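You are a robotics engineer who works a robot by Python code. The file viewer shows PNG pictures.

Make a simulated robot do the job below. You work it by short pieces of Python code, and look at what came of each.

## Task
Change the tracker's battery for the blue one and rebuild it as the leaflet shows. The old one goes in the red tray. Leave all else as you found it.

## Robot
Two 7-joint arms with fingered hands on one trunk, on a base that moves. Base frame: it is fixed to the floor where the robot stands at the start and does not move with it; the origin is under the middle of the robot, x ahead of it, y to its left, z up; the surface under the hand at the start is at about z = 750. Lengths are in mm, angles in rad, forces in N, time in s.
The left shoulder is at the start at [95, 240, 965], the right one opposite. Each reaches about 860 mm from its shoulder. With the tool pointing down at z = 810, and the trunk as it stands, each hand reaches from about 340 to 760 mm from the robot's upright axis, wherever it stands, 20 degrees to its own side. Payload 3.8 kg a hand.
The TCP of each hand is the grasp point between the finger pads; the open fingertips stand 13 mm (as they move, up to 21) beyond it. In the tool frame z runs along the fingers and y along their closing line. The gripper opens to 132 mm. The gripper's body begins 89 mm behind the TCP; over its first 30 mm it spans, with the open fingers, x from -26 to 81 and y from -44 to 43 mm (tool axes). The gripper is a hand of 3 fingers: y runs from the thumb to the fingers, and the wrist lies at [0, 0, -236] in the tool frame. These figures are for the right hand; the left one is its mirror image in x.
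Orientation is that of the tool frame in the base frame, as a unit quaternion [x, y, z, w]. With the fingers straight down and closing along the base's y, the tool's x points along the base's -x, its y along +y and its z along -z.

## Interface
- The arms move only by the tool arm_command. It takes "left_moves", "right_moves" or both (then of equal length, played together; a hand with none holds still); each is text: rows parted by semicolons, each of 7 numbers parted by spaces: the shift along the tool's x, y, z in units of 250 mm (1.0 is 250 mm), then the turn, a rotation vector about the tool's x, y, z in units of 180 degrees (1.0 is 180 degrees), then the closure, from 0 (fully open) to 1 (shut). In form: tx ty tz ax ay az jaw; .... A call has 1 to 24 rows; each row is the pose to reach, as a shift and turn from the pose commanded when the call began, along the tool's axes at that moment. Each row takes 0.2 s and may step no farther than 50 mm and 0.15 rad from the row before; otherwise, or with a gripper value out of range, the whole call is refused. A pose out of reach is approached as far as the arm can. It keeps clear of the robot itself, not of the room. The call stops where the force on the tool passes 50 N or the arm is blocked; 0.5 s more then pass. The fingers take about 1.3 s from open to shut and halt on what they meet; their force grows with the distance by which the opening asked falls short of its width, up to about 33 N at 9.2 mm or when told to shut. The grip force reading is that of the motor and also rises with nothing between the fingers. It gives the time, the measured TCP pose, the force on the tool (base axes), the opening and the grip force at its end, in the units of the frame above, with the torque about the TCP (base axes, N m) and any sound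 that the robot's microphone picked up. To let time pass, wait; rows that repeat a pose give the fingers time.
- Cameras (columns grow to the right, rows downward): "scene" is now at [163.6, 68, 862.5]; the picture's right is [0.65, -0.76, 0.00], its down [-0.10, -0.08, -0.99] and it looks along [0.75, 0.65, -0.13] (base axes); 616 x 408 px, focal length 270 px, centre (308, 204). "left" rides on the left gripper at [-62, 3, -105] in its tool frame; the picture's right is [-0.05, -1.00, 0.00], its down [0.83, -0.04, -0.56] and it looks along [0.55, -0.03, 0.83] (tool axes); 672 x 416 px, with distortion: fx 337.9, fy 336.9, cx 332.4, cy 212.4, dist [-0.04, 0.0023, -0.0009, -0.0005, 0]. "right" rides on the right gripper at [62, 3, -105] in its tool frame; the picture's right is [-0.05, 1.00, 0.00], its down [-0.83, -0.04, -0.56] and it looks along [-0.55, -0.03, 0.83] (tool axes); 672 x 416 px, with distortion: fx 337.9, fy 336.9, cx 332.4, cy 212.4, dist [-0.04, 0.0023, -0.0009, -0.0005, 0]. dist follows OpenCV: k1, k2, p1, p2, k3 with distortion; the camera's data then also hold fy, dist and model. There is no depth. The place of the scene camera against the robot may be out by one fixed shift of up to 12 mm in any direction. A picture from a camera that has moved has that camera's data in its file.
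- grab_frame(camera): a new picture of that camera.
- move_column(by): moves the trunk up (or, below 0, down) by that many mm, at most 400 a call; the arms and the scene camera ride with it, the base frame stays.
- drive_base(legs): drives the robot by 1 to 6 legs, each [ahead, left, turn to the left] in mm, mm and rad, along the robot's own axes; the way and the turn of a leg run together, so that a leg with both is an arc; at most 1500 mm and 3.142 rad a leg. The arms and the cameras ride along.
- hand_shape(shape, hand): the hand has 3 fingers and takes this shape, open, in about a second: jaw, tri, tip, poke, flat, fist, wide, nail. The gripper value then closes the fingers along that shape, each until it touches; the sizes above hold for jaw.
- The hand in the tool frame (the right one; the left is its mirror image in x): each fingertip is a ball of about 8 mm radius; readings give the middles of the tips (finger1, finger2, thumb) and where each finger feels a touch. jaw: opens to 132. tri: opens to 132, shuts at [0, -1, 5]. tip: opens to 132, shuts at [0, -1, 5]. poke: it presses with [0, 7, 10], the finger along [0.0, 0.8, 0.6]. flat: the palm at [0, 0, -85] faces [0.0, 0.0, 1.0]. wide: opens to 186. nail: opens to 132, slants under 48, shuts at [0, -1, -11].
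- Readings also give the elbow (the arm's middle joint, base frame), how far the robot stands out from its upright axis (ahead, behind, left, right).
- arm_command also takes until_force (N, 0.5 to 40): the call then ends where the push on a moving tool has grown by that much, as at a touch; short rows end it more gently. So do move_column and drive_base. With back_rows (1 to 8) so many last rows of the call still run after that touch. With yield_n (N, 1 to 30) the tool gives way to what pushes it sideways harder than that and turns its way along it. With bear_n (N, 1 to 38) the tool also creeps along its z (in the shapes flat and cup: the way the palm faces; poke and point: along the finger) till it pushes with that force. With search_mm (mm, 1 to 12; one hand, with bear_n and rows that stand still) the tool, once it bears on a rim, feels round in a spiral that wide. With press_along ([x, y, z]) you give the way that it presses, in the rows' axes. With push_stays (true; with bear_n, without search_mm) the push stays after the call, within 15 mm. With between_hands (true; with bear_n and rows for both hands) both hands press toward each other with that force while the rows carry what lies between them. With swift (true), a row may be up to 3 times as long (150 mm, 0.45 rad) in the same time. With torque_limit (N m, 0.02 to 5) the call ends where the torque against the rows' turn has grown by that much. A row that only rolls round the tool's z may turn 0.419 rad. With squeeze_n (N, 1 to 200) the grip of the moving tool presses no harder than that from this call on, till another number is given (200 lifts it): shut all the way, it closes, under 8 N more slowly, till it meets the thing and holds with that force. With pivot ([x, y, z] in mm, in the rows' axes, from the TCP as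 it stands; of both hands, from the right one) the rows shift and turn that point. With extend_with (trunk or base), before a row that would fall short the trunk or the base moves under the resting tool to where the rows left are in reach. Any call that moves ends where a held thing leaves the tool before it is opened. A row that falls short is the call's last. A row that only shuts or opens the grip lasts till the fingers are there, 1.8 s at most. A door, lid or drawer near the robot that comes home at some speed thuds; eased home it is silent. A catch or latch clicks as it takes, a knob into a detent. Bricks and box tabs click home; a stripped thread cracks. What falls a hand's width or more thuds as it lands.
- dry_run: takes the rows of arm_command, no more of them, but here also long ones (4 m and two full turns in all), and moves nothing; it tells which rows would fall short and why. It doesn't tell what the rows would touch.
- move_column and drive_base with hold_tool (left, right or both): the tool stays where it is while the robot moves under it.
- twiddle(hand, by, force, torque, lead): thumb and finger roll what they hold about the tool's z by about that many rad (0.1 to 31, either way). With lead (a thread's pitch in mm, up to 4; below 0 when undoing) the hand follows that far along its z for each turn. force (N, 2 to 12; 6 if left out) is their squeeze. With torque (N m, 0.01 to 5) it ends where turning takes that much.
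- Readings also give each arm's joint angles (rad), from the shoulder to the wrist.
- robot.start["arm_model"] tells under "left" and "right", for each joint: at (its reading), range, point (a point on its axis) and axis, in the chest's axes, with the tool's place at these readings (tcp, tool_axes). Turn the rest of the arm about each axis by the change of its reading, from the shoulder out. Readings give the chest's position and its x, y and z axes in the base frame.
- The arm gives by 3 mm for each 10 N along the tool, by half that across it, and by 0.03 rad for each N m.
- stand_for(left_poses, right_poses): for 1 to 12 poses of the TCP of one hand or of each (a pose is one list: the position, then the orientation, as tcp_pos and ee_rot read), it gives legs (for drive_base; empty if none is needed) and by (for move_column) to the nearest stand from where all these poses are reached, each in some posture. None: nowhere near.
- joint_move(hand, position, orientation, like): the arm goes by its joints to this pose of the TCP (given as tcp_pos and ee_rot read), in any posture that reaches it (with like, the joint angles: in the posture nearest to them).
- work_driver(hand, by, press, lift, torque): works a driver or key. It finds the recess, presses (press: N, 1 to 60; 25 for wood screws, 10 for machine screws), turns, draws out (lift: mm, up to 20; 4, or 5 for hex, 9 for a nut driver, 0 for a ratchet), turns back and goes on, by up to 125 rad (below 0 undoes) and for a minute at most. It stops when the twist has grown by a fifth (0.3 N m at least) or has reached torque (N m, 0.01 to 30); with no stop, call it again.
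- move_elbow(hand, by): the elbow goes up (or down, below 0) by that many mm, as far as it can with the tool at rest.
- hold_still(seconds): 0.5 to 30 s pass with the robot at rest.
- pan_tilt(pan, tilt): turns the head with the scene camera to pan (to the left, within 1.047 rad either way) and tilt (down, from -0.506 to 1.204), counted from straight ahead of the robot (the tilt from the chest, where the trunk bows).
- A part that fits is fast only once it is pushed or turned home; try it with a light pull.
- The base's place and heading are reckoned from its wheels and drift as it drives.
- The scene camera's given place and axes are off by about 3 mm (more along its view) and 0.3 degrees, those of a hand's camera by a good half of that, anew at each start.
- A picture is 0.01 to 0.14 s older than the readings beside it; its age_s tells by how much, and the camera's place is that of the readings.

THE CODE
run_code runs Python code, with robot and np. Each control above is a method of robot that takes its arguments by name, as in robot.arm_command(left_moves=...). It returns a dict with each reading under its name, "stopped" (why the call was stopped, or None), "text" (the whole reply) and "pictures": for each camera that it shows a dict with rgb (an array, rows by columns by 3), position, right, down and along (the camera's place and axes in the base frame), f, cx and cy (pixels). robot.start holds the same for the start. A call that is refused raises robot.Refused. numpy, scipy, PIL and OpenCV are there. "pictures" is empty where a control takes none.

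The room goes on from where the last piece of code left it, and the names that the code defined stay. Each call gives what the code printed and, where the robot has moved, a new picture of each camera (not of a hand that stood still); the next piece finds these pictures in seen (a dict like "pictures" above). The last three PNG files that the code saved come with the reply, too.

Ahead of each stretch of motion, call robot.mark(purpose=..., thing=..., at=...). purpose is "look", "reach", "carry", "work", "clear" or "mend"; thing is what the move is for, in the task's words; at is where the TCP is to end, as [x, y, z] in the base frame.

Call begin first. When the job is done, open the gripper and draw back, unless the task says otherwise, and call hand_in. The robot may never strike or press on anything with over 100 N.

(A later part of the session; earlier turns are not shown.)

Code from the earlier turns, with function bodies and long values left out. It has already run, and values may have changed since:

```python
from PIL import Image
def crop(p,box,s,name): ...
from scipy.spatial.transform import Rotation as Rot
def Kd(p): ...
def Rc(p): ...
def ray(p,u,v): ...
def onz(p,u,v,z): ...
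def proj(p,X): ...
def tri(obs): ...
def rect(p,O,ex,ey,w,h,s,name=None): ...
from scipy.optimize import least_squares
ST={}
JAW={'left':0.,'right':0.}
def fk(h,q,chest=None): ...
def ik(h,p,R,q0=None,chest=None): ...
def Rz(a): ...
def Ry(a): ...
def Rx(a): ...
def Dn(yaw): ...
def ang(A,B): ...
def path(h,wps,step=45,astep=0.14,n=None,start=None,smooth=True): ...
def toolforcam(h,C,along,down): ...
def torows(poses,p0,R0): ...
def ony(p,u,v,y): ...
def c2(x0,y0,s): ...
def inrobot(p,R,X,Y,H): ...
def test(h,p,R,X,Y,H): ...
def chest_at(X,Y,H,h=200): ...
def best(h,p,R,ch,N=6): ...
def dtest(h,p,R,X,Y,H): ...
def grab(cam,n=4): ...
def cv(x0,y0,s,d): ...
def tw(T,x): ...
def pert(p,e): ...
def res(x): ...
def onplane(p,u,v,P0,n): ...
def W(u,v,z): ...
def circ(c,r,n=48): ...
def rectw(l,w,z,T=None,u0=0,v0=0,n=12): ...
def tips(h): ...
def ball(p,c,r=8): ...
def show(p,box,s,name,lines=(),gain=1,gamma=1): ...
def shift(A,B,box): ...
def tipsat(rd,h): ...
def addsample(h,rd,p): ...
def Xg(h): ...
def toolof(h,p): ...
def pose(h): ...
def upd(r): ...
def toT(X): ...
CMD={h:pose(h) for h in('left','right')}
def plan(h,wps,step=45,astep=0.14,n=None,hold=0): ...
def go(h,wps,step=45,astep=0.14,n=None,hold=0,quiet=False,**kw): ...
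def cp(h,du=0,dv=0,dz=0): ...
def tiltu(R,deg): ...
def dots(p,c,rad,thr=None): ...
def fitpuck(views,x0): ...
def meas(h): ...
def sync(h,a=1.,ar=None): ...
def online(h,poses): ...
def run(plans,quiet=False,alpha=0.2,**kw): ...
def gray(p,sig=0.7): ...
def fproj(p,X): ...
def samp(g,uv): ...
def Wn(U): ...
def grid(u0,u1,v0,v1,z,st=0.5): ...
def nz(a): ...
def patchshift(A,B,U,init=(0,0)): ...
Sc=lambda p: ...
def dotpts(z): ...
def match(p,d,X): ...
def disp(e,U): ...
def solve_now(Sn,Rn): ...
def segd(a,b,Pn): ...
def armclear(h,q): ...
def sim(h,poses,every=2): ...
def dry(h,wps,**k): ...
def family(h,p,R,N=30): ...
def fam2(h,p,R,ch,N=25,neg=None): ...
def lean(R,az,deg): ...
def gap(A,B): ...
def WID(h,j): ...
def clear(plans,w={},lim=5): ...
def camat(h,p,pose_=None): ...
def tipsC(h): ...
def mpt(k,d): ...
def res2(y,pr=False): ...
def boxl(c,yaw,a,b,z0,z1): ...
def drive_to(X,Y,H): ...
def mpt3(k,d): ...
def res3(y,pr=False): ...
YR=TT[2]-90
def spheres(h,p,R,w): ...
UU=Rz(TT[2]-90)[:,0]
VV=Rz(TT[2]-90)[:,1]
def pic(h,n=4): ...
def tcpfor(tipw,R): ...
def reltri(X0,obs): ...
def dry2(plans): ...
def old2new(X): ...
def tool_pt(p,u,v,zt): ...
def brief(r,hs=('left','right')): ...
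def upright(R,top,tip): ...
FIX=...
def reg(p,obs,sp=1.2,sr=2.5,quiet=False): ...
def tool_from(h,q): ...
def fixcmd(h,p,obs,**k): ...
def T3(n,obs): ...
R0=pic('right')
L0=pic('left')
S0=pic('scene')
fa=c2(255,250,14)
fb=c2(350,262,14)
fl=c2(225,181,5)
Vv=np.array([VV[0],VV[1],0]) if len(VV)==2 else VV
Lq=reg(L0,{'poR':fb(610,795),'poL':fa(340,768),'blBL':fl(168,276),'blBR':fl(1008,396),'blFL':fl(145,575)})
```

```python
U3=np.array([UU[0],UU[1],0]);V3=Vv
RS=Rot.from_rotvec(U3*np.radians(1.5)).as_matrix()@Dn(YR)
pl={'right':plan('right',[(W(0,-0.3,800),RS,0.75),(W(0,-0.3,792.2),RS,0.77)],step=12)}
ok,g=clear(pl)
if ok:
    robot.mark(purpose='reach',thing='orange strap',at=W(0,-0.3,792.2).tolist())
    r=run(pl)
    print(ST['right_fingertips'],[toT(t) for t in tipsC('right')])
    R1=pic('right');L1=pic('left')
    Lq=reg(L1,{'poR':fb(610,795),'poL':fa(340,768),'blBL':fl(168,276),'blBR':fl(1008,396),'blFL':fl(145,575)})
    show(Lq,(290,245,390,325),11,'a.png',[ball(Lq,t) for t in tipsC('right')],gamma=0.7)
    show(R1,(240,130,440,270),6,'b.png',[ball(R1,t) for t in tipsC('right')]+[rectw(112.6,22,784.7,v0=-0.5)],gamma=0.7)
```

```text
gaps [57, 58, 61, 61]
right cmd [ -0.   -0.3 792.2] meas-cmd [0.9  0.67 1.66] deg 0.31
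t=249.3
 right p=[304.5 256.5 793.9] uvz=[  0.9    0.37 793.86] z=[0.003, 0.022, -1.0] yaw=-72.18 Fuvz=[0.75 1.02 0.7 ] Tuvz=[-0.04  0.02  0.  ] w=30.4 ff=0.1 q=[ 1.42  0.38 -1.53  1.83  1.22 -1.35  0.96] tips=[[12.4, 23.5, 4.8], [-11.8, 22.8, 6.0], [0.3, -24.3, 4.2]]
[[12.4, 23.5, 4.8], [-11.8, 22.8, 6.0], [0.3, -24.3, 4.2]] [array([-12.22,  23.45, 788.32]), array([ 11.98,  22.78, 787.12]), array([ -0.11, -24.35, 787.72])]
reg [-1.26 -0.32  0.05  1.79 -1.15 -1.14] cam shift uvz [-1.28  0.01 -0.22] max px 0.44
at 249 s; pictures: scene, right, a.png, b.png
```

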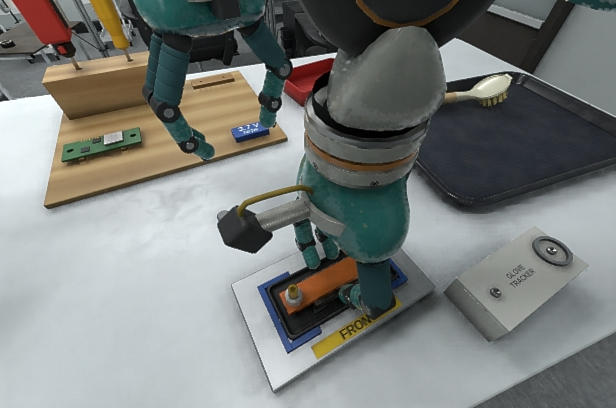

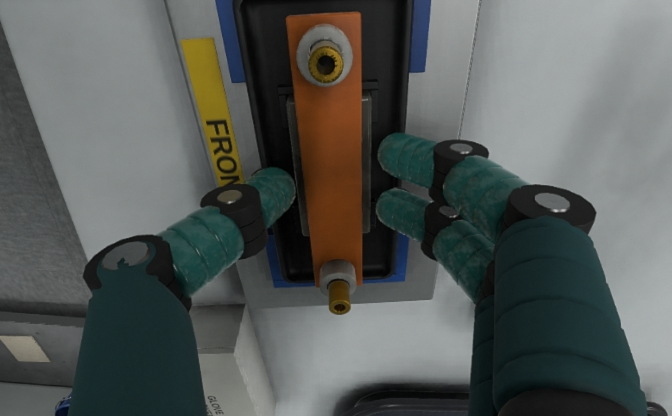

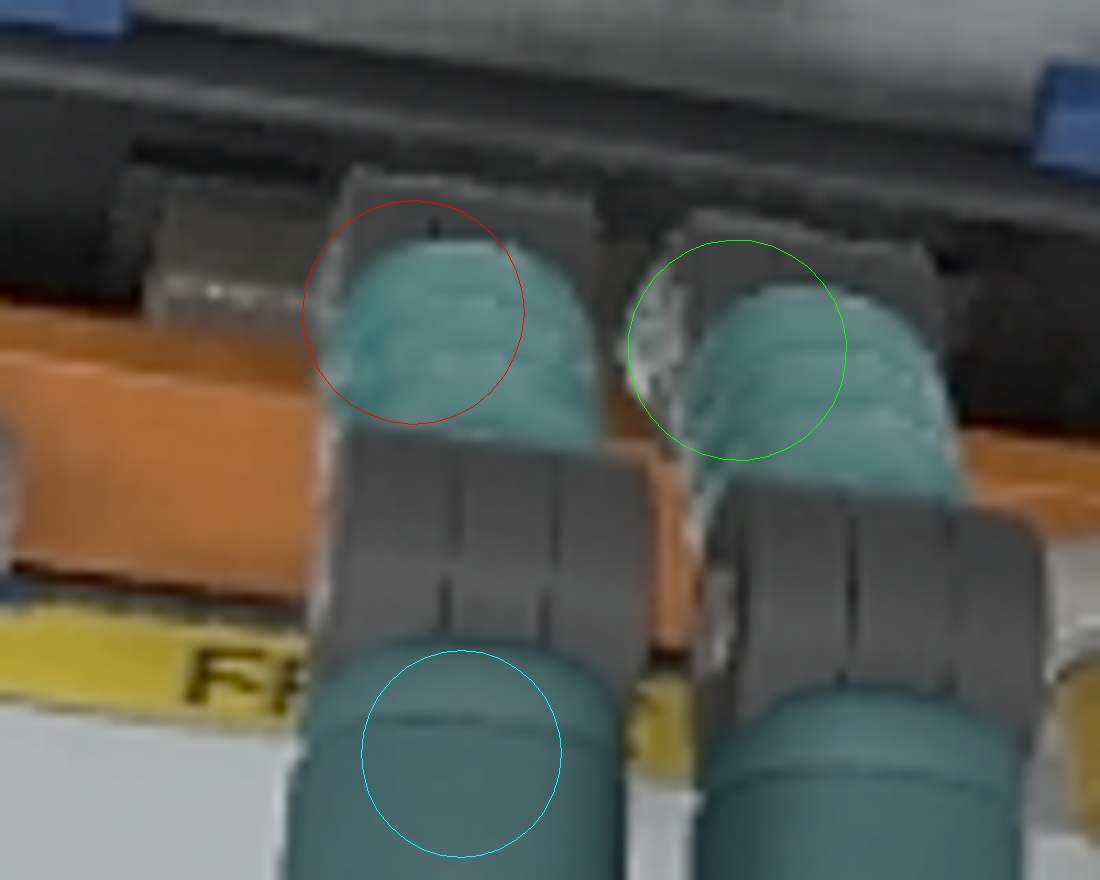

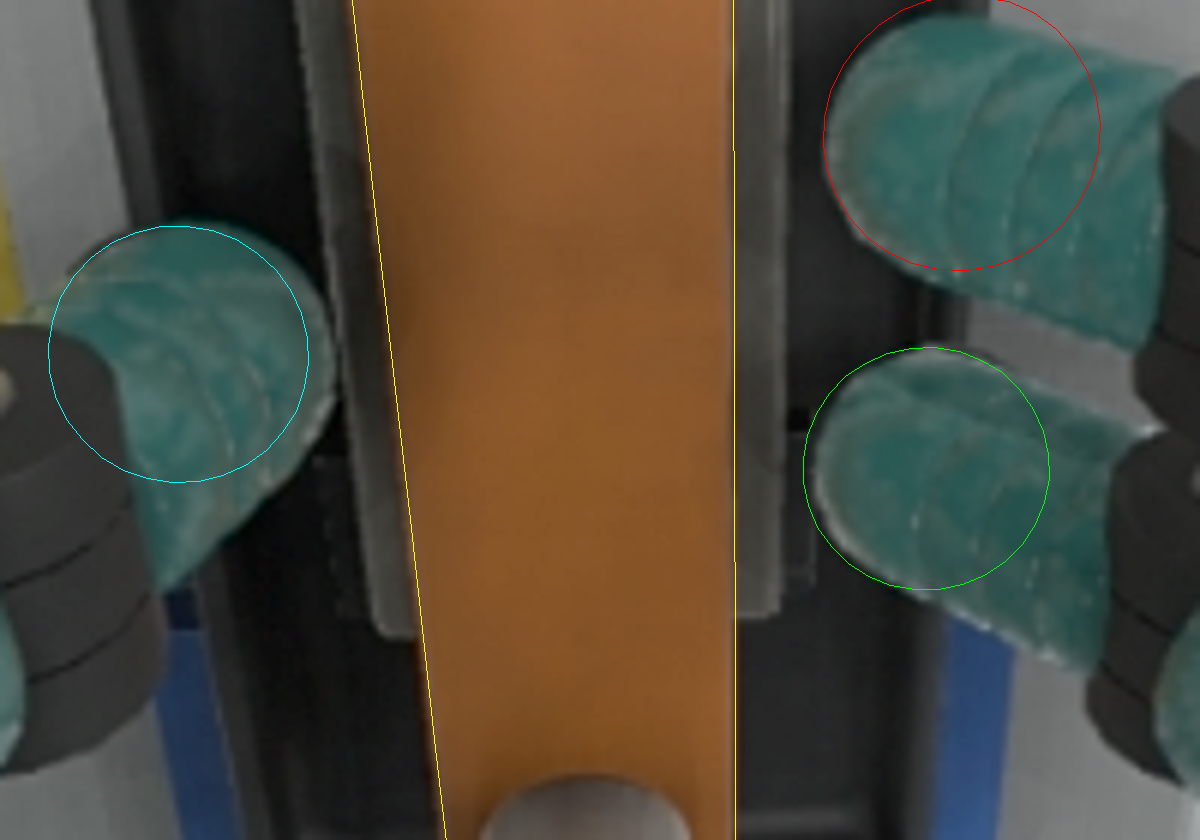

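```python
ov=[[W(*FIX[k])] for k in ('poL','poR','blFR','blBR','plFR','plBR','lbFL','lbBL')]
show(R1,(170,10,440,130),5,'a.png',ov,gamma=0.7)
show(R1,(230,230,450,330),6,'b.png',ov,gamma=0.7)
print(toT(meas('right')[0]),toT(CMD['right'][0]),toT(R1['position']))
```

```text
[  0.9    0.37 793.86] [  0.18  -0.17 792.53] [-61.73  -0.49 897.99]
at 249 s; pictures: a.png, b.png
```

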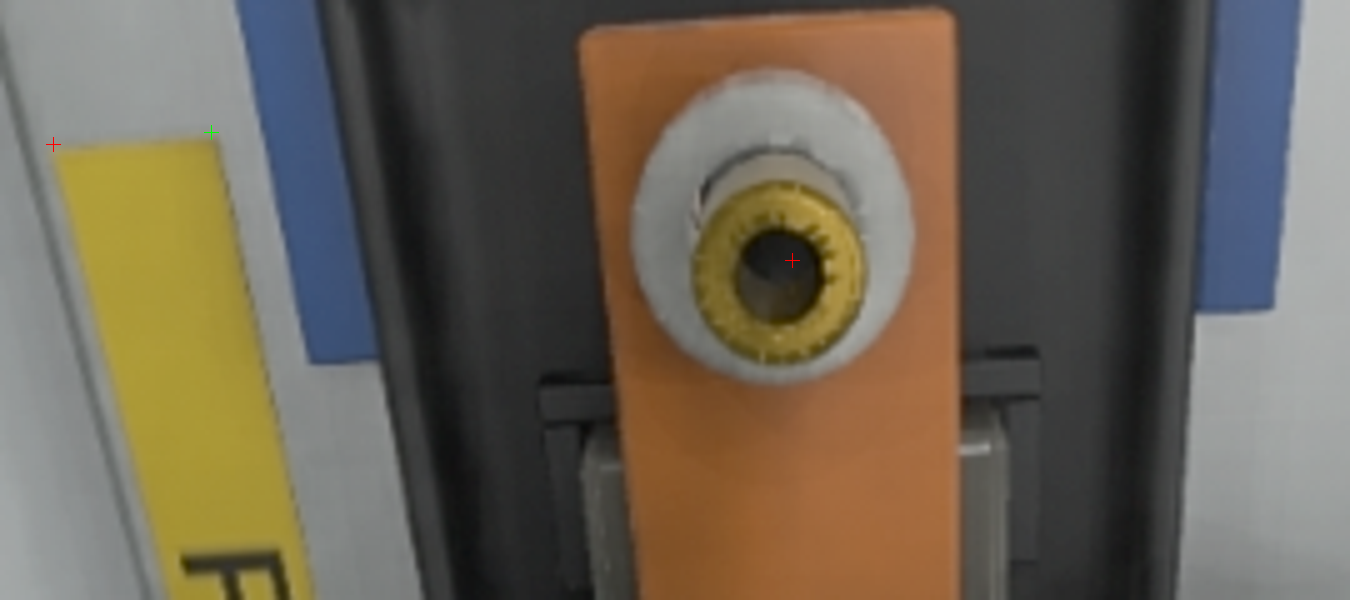

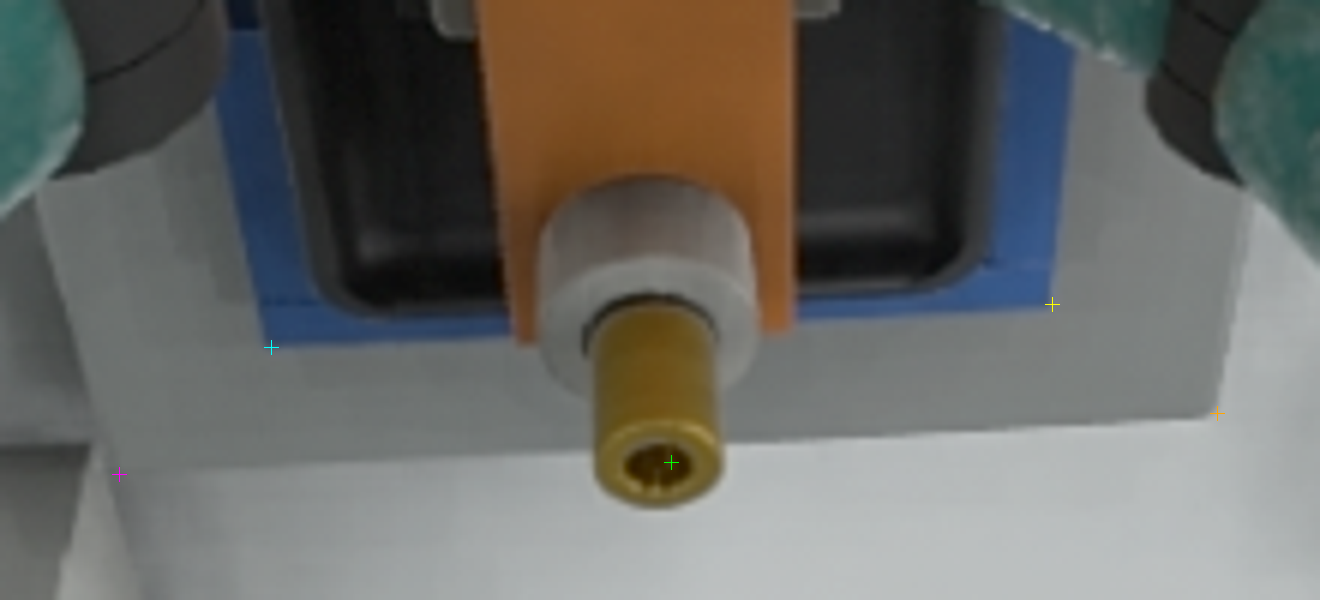

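```python
FIX['poL']=(-46.2,-0.4,806.2);FIX['poR']=(46.2,-0.4,806.2)
fa=c2(170,10,5);fb=c2(230,230,6)
old=CMD['right']
R1q=fixcmd('right',R1,{'poL':fa(779,274),'lbFL':fa(55,150),'lbBL':fa(217,138),'poR':fb(658,463),'blFR':fb(267,349),'blBR':fb(1050,307),'plFR':fb(110,473),'plBR':fb(1215,415)})
print([toT(t) for t in tipsC('right')])
for nm,uv,z in(('strap',fa(582,34),784.7),('strap',fa(953,8),784.7),('strap',fb(518,345),784.7),('strap',fb(795,332),784.7),('bat',fa(585,445),779.5),('bat',fa(1003,425),779.5),('sp',fa(773,226),794.7),('bat',fb(437,40),779.5),('bat',fb(838,16),779.5)):
    print(nm,toT(onz(R1q,*uv,z)))
```

```text
reg [ 0.45 -0.19 -0.72  0.3  -0.93 -3.43] cam shift uvz [-0.53  0.47  0.5 ] max px 1.18
right true uvz [ -0.39   0.17 793.01] was [  0.18  -0.17 792.53] rot deg [-0.15  0.02  0.13]
[array([-12.85,  23.74, 788.74]), array([ 11.35,  23.13, 787.53]), array([ -0.63, -24.03, 788.26])]
strap [-56.31 -11.34 784.7 ]
strap [-56.56  10.48 784.7 ]
strap [ 56.31 -11.09 784.7 ]
strap [ 56.46  10.93 784.7 ]
bat [-31.05 -14.69 779.5 ]
bat [-30.83  14.26 779.5 ]
sp [-46.69  -0.72 794.7 ]
bat [ 29.31 -15.11 779.5 ]
bat [ 29.05  14.58 779.5 ]
at 249 s; pictures: none, as the robot has not moved
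```

```python
robot.mark(purpose='reach',thing='orange strap',at=cp('right',0.3,-0.6,-0.8).tolist())
p=cp('right',0.3,-0.6,-0.8);Rr=CMD['right'][1]
r=run({'right':[(p,Rr,0.80),(p,Rr,1.0),(p,Rr,1.0)]},squeeze_n=9,alpha=0)
print(r['text'])
Rs2=pic('right');Ls2=pic('left');Ss2=pic('scene');STR_ON=CMD['right']
show(Rs2,(240,0,440,330),3,'a.png',gamma=0.7)
```

```text
right cmd [ -0.09  -0.43 792.21] meas-cmd [0.58 0.14 0.32] deg 0.19
t=250.8
 right p=[303.7 256.7 792.5] uvz=[  0.49  -0.29 792.53] z=[0.002, 0.021, -1.0] yaw=-72.21 Fuvz=[-0.01  0.74  0.89] Tuvz=[-0.   -0.01  0.02] w=18.2 ff=9.4 q=[ 1.41  0.38 -1.53  1.83  1.22 -1.35  0.96] tips=[[11.8, 16.5, 5.0], [-11.6, 16.1, 5.1], [-0.2, -18.5, 4.2]]
  | right_touch: [[12.3, 10.7, 7.4], [-10.6, 10.3, 6.2], [0.0, -10.4, 6.3]]
t: 250.8
left_tcp_pos: [436.8, 331.4, 879.7]
left_ee_rot: [-0.215, 0.977, 0.003, 0.001]
left_wrist_force: [-0.1, 0.1, -0.6]
left_mean force: [-0.3, -0.12, 0.16]
left_ft_torque: [-0.02, 0.02, 0.0]
left_grip_width: 57.6
left_finger_force: 0.0
left_shape: jaw
left_fingertips: [[-12.1, 36.3, 5.5], [11.7, 36.8, 4.6], [-0.3, -37.4, 3.7]]
left_joint angles: [1.244, 1.031, -1.178, 2.037, -1.752, 1.504, 0.628]
left_elbow: [463.7, 626.7, 1144.8]
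right_tcp_pos: [304.5, 256.6, 792.4]
right_ee_rot: [0.589, 0.808, 0.008, 0.007]
right_wrist_force: [0.1, -0.1, 0.7]
right_mean force: [0.7, 0.23, 0.89]
right_ft_torque: [-0.01, 0.0, 0.02]
right_grip_width: 18.2
right_finger_force: 9.4
right_shape: jaw
right_fingertips: [[11.8, 16.5, 5.0], [-11.6, 16.1, 5.1], [-0.2, -18.5, 4.2]]
right_touch: [[12.3, 10.7, 7.4], [-10.6, 10.3, 6.2], [0.0, -10.4, 6.3]]
right_joint angles: [1.414, 0.377, -1.532, 1.827, 1.215, -1.354, 0.965]
right_elbow: [186.3, -13.1, 1098.0]
right joints allow a turn about the tool's z of: [2.443, -4.014]
trunk travel left (down, up): [-478.0, 3.0]
robot x, y, heading: [14.5, 368.4, -0.506]
stands out: [454.0, 280.0, 509.0, 321.0]
chest position: [-2.0, 375.7, 1180.9]
chest axes: [[0.866, -0.4804, -0.1388], [0.4851, 0.8745, 0.0001], [0.1214, -0.0674, 0.9903]]
head pan, tilt: [0.302, 0.852]
at 251 s; pictures: scene, right, a.png
```

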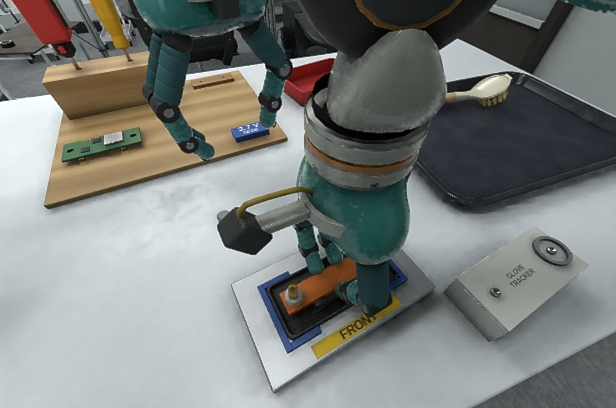

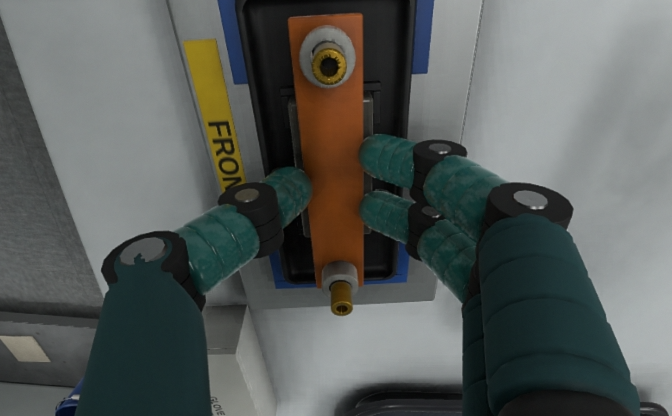

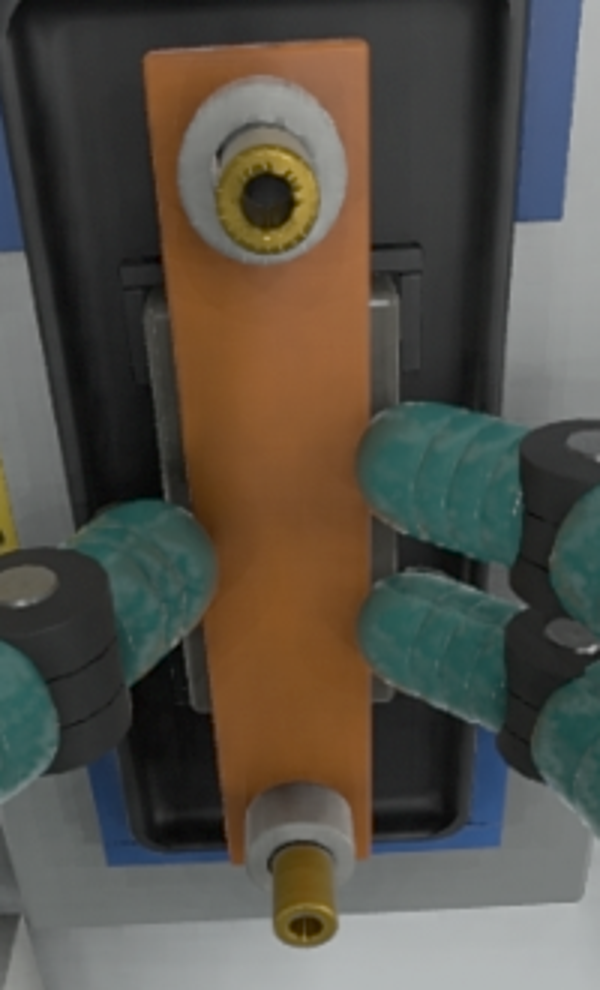

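```python
robot.mark(purpose='work',thing='orange strap',at=cp('right',0,0,6).tolist())
r=go('right',[(cp('right',0,0,6),CMD['right'][1],1.0)],step=2,alpha=0)
Rs3=pic('right');Ls3=pic('left');Ss3=pic('scene')
def side(ps,box,s,name,gamma=0.7):
    ims=[Image.fromarray(np.clip(255*(p['rgb']/255.)**gamma,0,255).astype(np.uint8)).crop(box) for p in ps]
    ims=[im.resize((int(im.width*s),int(im.height*s)),Image.BICUBIC) for im in ims]
    w,h=ims[0].size
    if w<h*1.3:
        o=Image.new('RGB',(w*len(ims),h));[o.paste(im,(i*w,0)) for i,im in enumerate(ims)]
    else:
        o=Image.new('RGB',(w,h*len(ims)));[o.paste(im,(0,i*h)) for i,im in enumerate(ims)]
    o.save(name)
side([Rs2,Rs3],(240,0,440,330),3,'a.png');side([Ls2,Ls3],(250,245,430,330),6,'b.png')
```

```text
right cmd [ -0.09  -0.43 798.21] meas-cmd [ 1.86  0.09 -0.28] deg 0.19
t=251.9
 right p=[304.1 255.5 797.9] uvz=[  1.76  -0.35 797.93] z=[0.002, 0.023, -1.0] yaw=-72.24 Fuvz=[ 0.99  2.1  -0.1 ] Tuvz=[-0.02 -0.04 -0.02] w=13.2 ff=8.2 q=[ 1.42  0.38 -1.52  1.84  1.22 -1.36  0.97] tips=[[12.1, 11.1, 4.1], [-12.4, 12.1, 3.9], [-0.5, -10.3, 0.9]]
  | right_touch: [[12.0, 10.4, 12.8], [-9.8, 9.8, 13.2], -]
at 252 s; pictures: scene, right, a.png, b.png
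```

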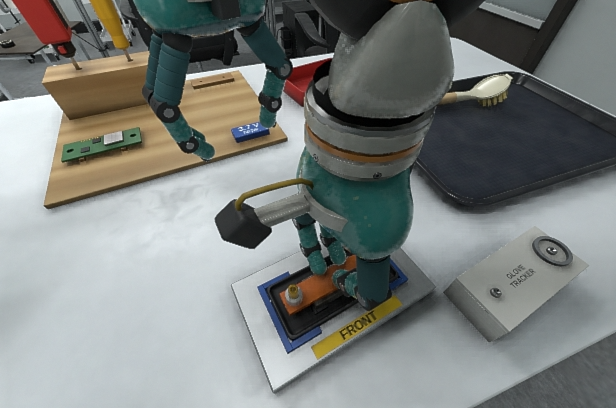

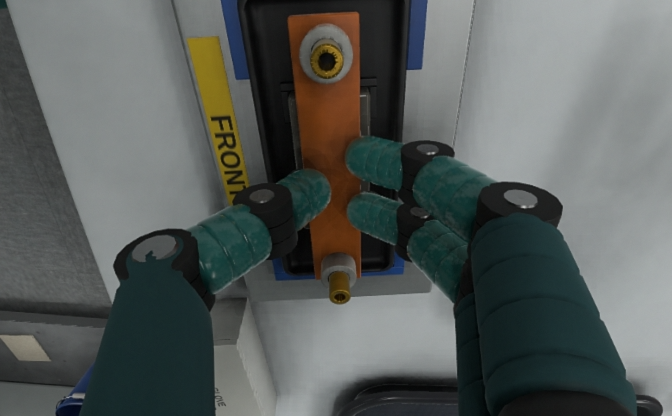

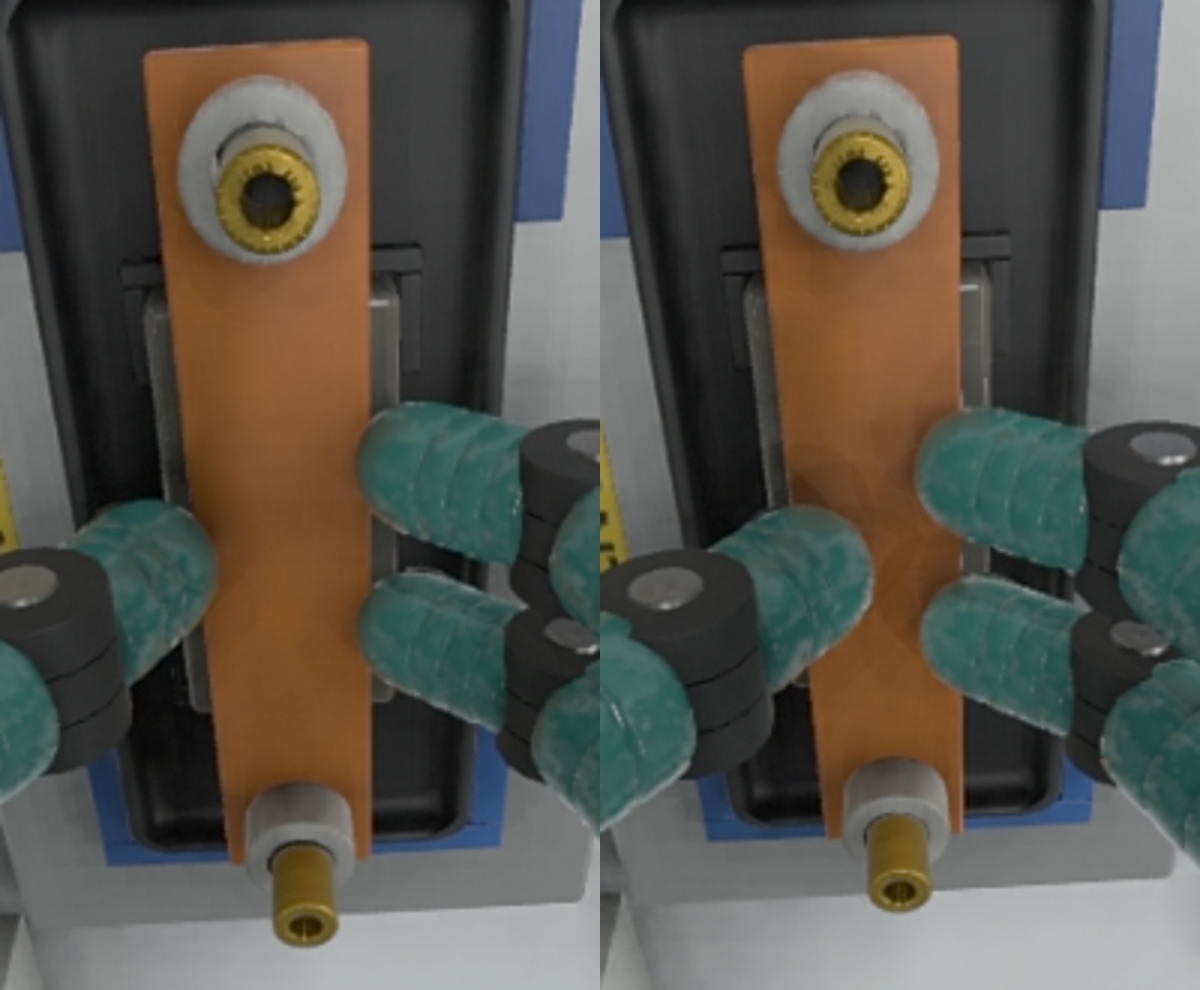

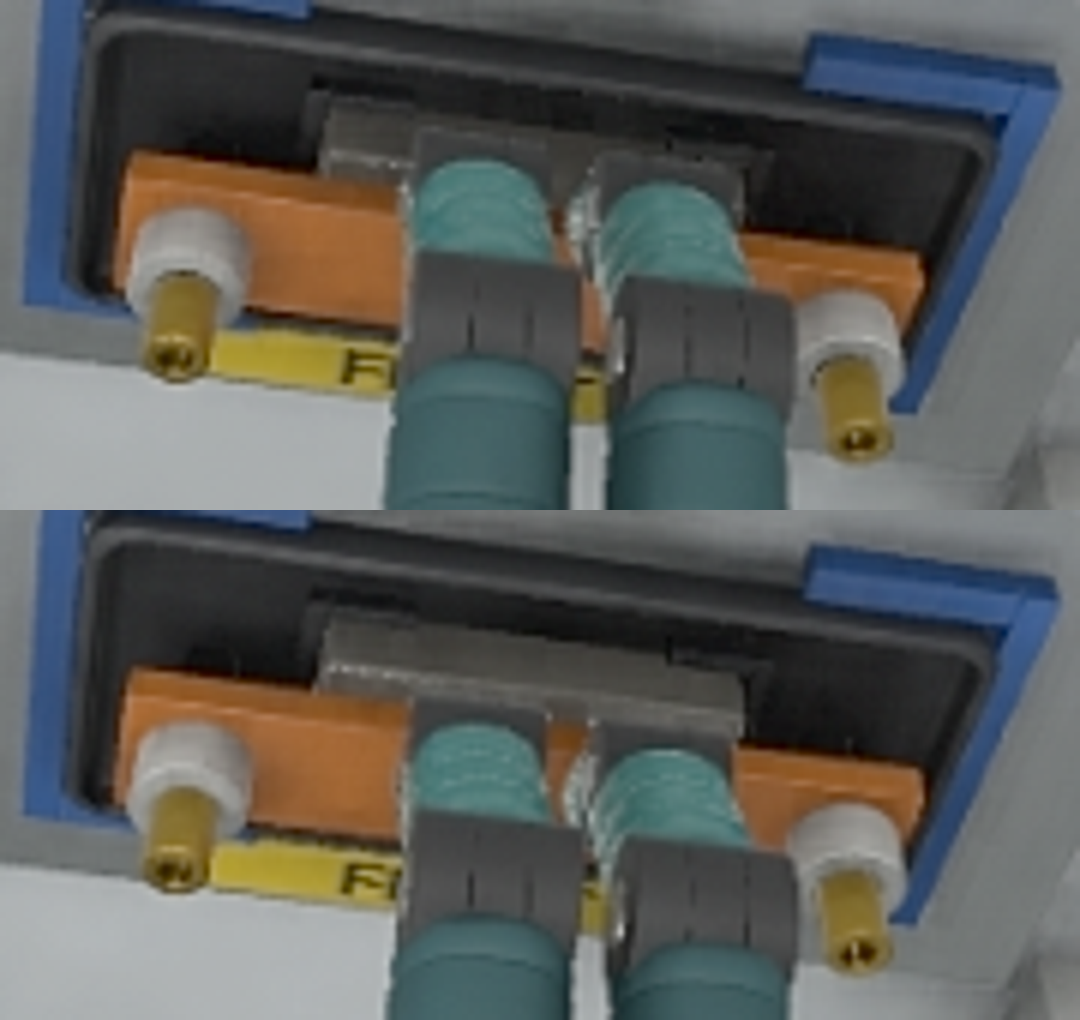

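```python
YS=YR+90
pl={'right':plan('right',[(cp('right',0,0,1),CMD['right'][1],0.76),(W(0,-0.3,826),Dn(YR+8),0.66),(W(0,-0.3,832),Dn(YR+50),0.35),(W(0,-0.3,828),Dn(YS-6),0.08),(W(0,-0.3,812),Dn(YS),0.05)],step=14)}
ok,g=clear(pl);print(len(pl['right']));ok2=dry2(pl);print(ok2)
```

```text
gaps [58, 55, 55, 55, 56, 56, 56, 56, 56, 56, 55, 55, 55]
13
['every row is in reach']
True
at 252 s; pictures: scene
```

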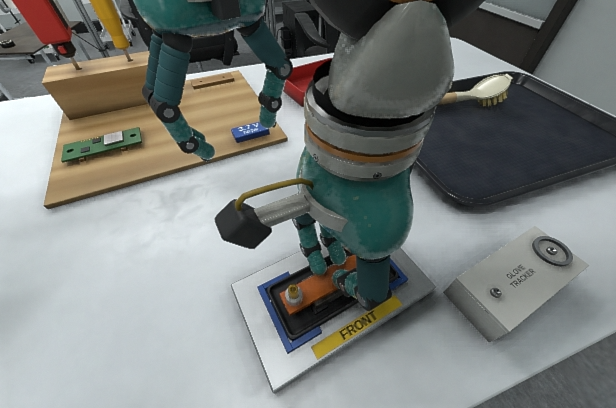

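```python
c0=CMD['right']
a=[(cp('right',0,0,0.5),c0[1],0.78)]*2+[(cp('right',0,0,8),c0[1],0.72)]
CMD['right']=(a[-1][0],a[-1][1]);j0=JAW['right'];JAW['right']=0.72
b=plan('right',[(W(0,-0.3,826),Dn(YR+12),0.62),(W(0,-0.3,832),Dn(YR+50),0.3),(W(0,-0.3,828),Dn(YS-5),0.06),(W(0,-0.3,812),Dn(YS),0.05)],n=16)
CMD['right']=c0;JAW['right']=j0
pl={'right':a+b}
for p,R,j in pl['right']: print(toT(p).round(1),round(np.degrees(np.arctan2(-R[0,1],R[1,1])),1),round(j,2))
```

```text
[ -0.1  -0.4 798.7] -72.1 0.78
[ -0.1  -0.4 798.7] -72.1 0.78
[ -0.1  -0.4 806.2] -72.1 0.72
[ -0.   -0.4 815.5] -66.5 0.67
[ -0.   -0.3 824.9] -60.9 0.63
[ -0.   -0.3 826.8] -55.3 0.58
[ -0.   -0.3 827.7] -49.7 0.53
[ -0.   -0.3 828.6] -44.0 0.48
[ -0.   -0.3 829.4] -38.4 0.44
[ -0.   -0.3 830.3] -32.8 0.39
[ -0.   -0.3 831.2] -27.2 0.34
[ -0.   -0.3 831.9] -21.6 0.3
[ -0.   -0.3 831.3] -15.9 0.26
[ -0.   -0.3 830.6] -10.3 0.22
[ -0.   -0.3 830. ] -4.7 0.18
[ -0.   -0.3 829.4] 0.9 0.14
[ -0.   -0.3 828.7] 6.5 0.1
[ -0.   -0.3 828.1] 12.2 0.06
[ -0.   -0.3 812. ] 17.8 0.05
at 252 s; pictures: none, as the robot has not moved
```

```python
pl['right']=pl['right'][:-1]+[(W(0,-0.3,820),Dn(YS-1),0.05),(W(0,-0.3,812),Dn(YS),0.05)]
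ok,g=clear(pl)
if ok:
    robot.mark(purpose='mend',thing='orange strap',at=W(0,-0.3,812).tolist())
    r=run(pl)
    R1=pic('right');L1=pic('left');S1=pic('scene')
    show(L1,(215,230,465,400),5,'a.png',[ball(L1,t) for t in tipsC('right')],gamma=0.7)
    Image.fromarray(np.clip(255*(R1['rgb']/255.)**0.7,0,255).astype(np.uint8)).resize((1344,832),Image.BICUBIC).save('b.png')
```

```text
gaps [60, 60, 60, 58, 56, 55, 55, 55, 56, 56, 56, 56, 56, 56, 56, 56, 55, 55, 55, 55]
right cmd [ -0.   -0.3 812. ] meas-cmd [-1.39 -0.16  1.21] deg 0.34
t=256.9
 right p=[303.  258.4 813.2] uvz=[ -1.39  -0.46 813.21] z=[-0.004, 0.004, -1.0] yaw=17.70 Fuvz=[ 0.38 -0.12 -0.2 ] Tuvz=[ 0.01 -0.03 -0.01] w=125.5 ff=0.0 q=[ 1.56  0.39 -1.62  1.84  1.35 -1.26 -0.57] tips=[[12.4, 71.6, 4.7], [-11.9, 71.1, 4.6], [-0.5, -72.9, 3.8]]
at 257 s; pictures: scene, right, a.png, b.png
```

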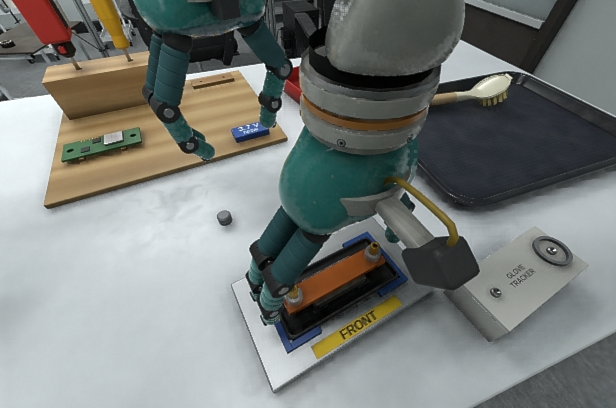

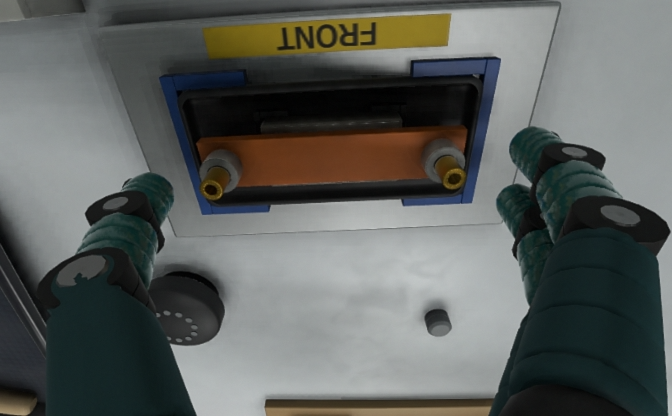

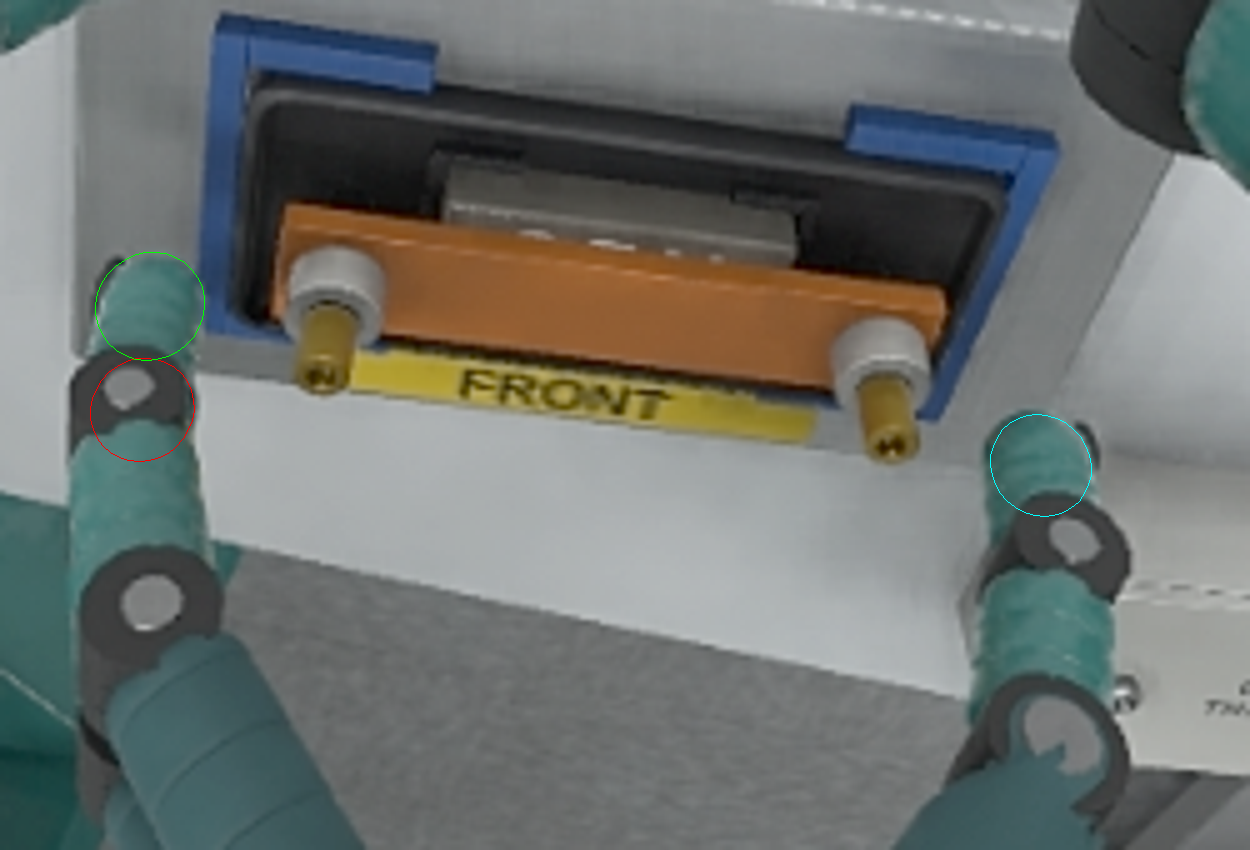

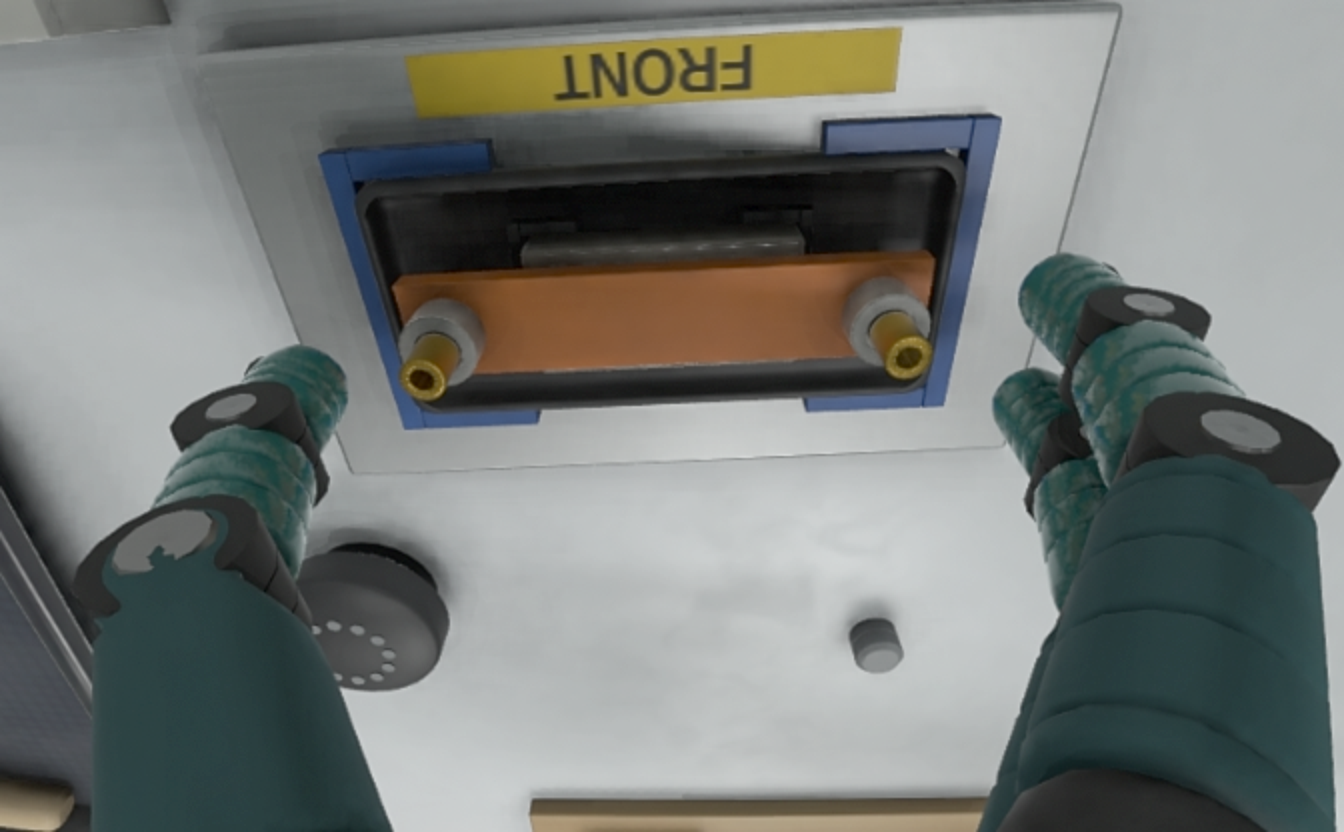

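```python
ov=[[W(*FIX[k])] for k in FIX]
show(R1,(140,10,300,230),5,'a.png',ov,gamma=0.6)
show(R1,(390,0,570,230),5,'b.png',ov,gamma=0.6)
```

```text
at 257 s; pictures: a.png, b.png
```

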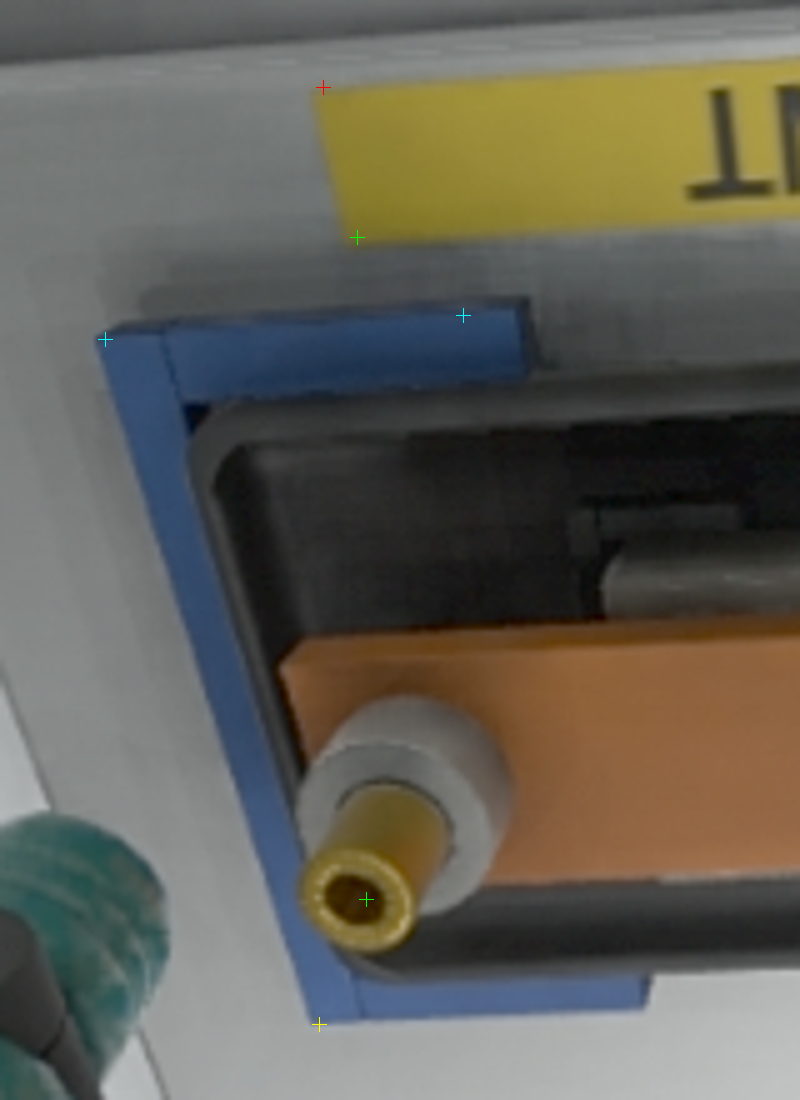

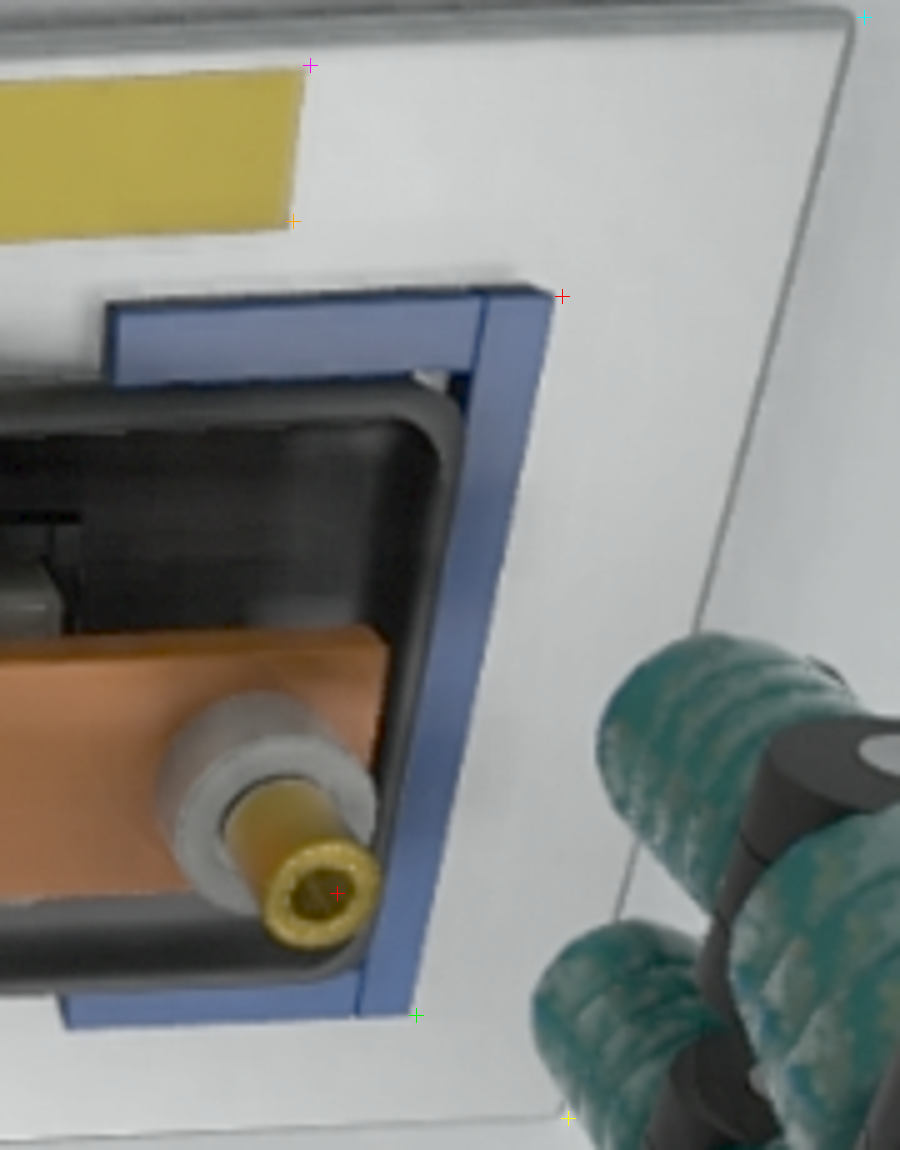

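```python
fa=c2(140,10,5);fb=c2(390,0,5)
FIX.pop('blFRi',None)
R1q=fixcmd('right',R1,{'poR':fa(358,900),'blFR':fa(96,341),'blBR':fa(312,1024),'lbFR':fa(315,91),'lbBR':fa(346,244),'poL':fb(322,894),'blFL':fb(555,295),'blBL':fb(410,1015),'lbFL':fb(304,68),'lbBL':fb(289,228),'plBL':fb(558,1116)})
print([toT(t) for t in tipsC('right')])
for nm,uv,z in(('strapFR',fa(280,668),784.7),('strapFL',fb(388,645),784.7),('back',fa(560,881),784.7),('back',fb(120,893),784.7),('rimR out',fa(215,550),774.8),('rimL out',fb(440,600),774.8)):
    print(nm,toT(onz(R1q,*uv,z)))
# visual fingertip extents
t,Rr=R1q['tool']
for nm,uv in(('thumb in',fa(168,930)),('f1 in',fb(598,745)),('f2 in',fb(533,1010))):
    print(nm,tool_pt(R1q,*uv,4.5))
def fitball(p,pts,zt):
    t,R=p['tool']
    def f(x):
        c=t+R@[x[0],x[1],zt];return [np.linalg.norm(np.cross(ray(p,*q)/np.linalg.norm(ray(p,*q)),c-p['position']))-x[2] for q in pts]
    x0=tool_pt(p,*np.mean(pts,0),zt);s=least_squares(f,[x0[0],x0[1],8]);return s.x,np.round(s.fun,2)
print(fitball(R1q,[fb(*q) for q in((598,745),(608,700),(640,662),(700,633),(750,636),(606,790),(630,835))],4.7))
print(fitball(R1q,[fb(*q) for q in((533,1010),(545,968),(580,935),(625,921),(670,926),(540,1060))],4.7))
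print(fitball(R1q,[fa(*q) for q in((168,930),(160,885),(125,840),(60,813),(20,818),(162,980))],4.0))
```

```text
reg [ 0.7  -0.52 -0.27 -2.86  0.3   0.1 ] cam shift uvz [-0.73 -0.55 -0.07] max px 1.03
right true uvz [ -1.03  -0.58 812.35] was [ -0.28  -0.33 812.24] rot deg [0.16 0.01 0.  ]
[array([-72.63, -12.95, 807.67]), array([-72.13,  11.35, 807.86]), array([ 71.87,  -0.08, 808.48])]
strapFR [ 56.64 -11.2  784.7 ]
strapFL [-56.14 -11.7  784.7 ]
back [ 36.85  10.45 784.7 ]
back [-35.91  10.37 784.7 ]
rimR out [ 63.82 -18.45 774.8 ]
rimL out [-63.98 -11.79 774.8 ]
thumb in [ -0.92 -61.8    4.5 ]
f1 in [12.03 62.09  4.5 ]
f2 in [-10.05  62.23   4.5 ]
(array([11.46, 70.92,  7.92]), array([-0.18,  0.11,  0.14,  0.16, -0.21, -0.27,  0.26]))
(array([-11.18,  70.53,   7.45]), array([-0.18,  0.03,  0.08,  0.04, -0.06,  0.1 ]))
(array([ -0.06, -70.87,   8.75]), array([-0.25, -0.05,  0.12,  0.18, -0.18,  0.18]))
at 257 s; pictures: none, as the robot has not moved
```

```python
robot.mark(purpose='reach',thing='orange strap',at=W(0.6,-0.5,788.3).tolist())
r=go('right',[(W(0.6,-0.5,794),Dn(YS+0.2),0.08),(W(0.6,-0.5,790),Dn(YS+0.2),0.1),(W(0.6,-0.5,788.3),Dn(YS+0.2),0.1)],step=8,alpha=0)
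R1=pic('right');L1=pic('left')
ov=[[W(*FIX[k])] for k in FIX]
show(R1,(110,30,290,270),4.5,'a.png',ov,gamma=0.6)
show(R1,(400,10,600,270),4.5,'b.png',ov,gamma=0.6)
show(L1,(225,230,455,360),5,'c.png',[],gamma=0.7)
```

```text
right cmd [  0.6  -0.5 788.3] meas-cmd [0.68 0.9  0.35] deg 0.25
t=258.2
 right p=[304.6 256.2 788.7] uvz=[  1.28   0.4  788.65] z=[0.004, 0.0, -1.0] yaw=18.03 Fuvz=[ 0.19 -0.06  0.1 ] Tuvz=[-0.01 -0.02 -0.02] w=118.0 ff=0.1 q=[ 1.53  0.36 -1.65  1.8   1.31 -1.24 -0.59] tips=[[12.0, 66.1, 6.3], [-11.9, 65.3, 6.7], [0.0, -67.6, 4.6]]
at 258 s; pictures: scene, right, a.png, b.png, c.png
```

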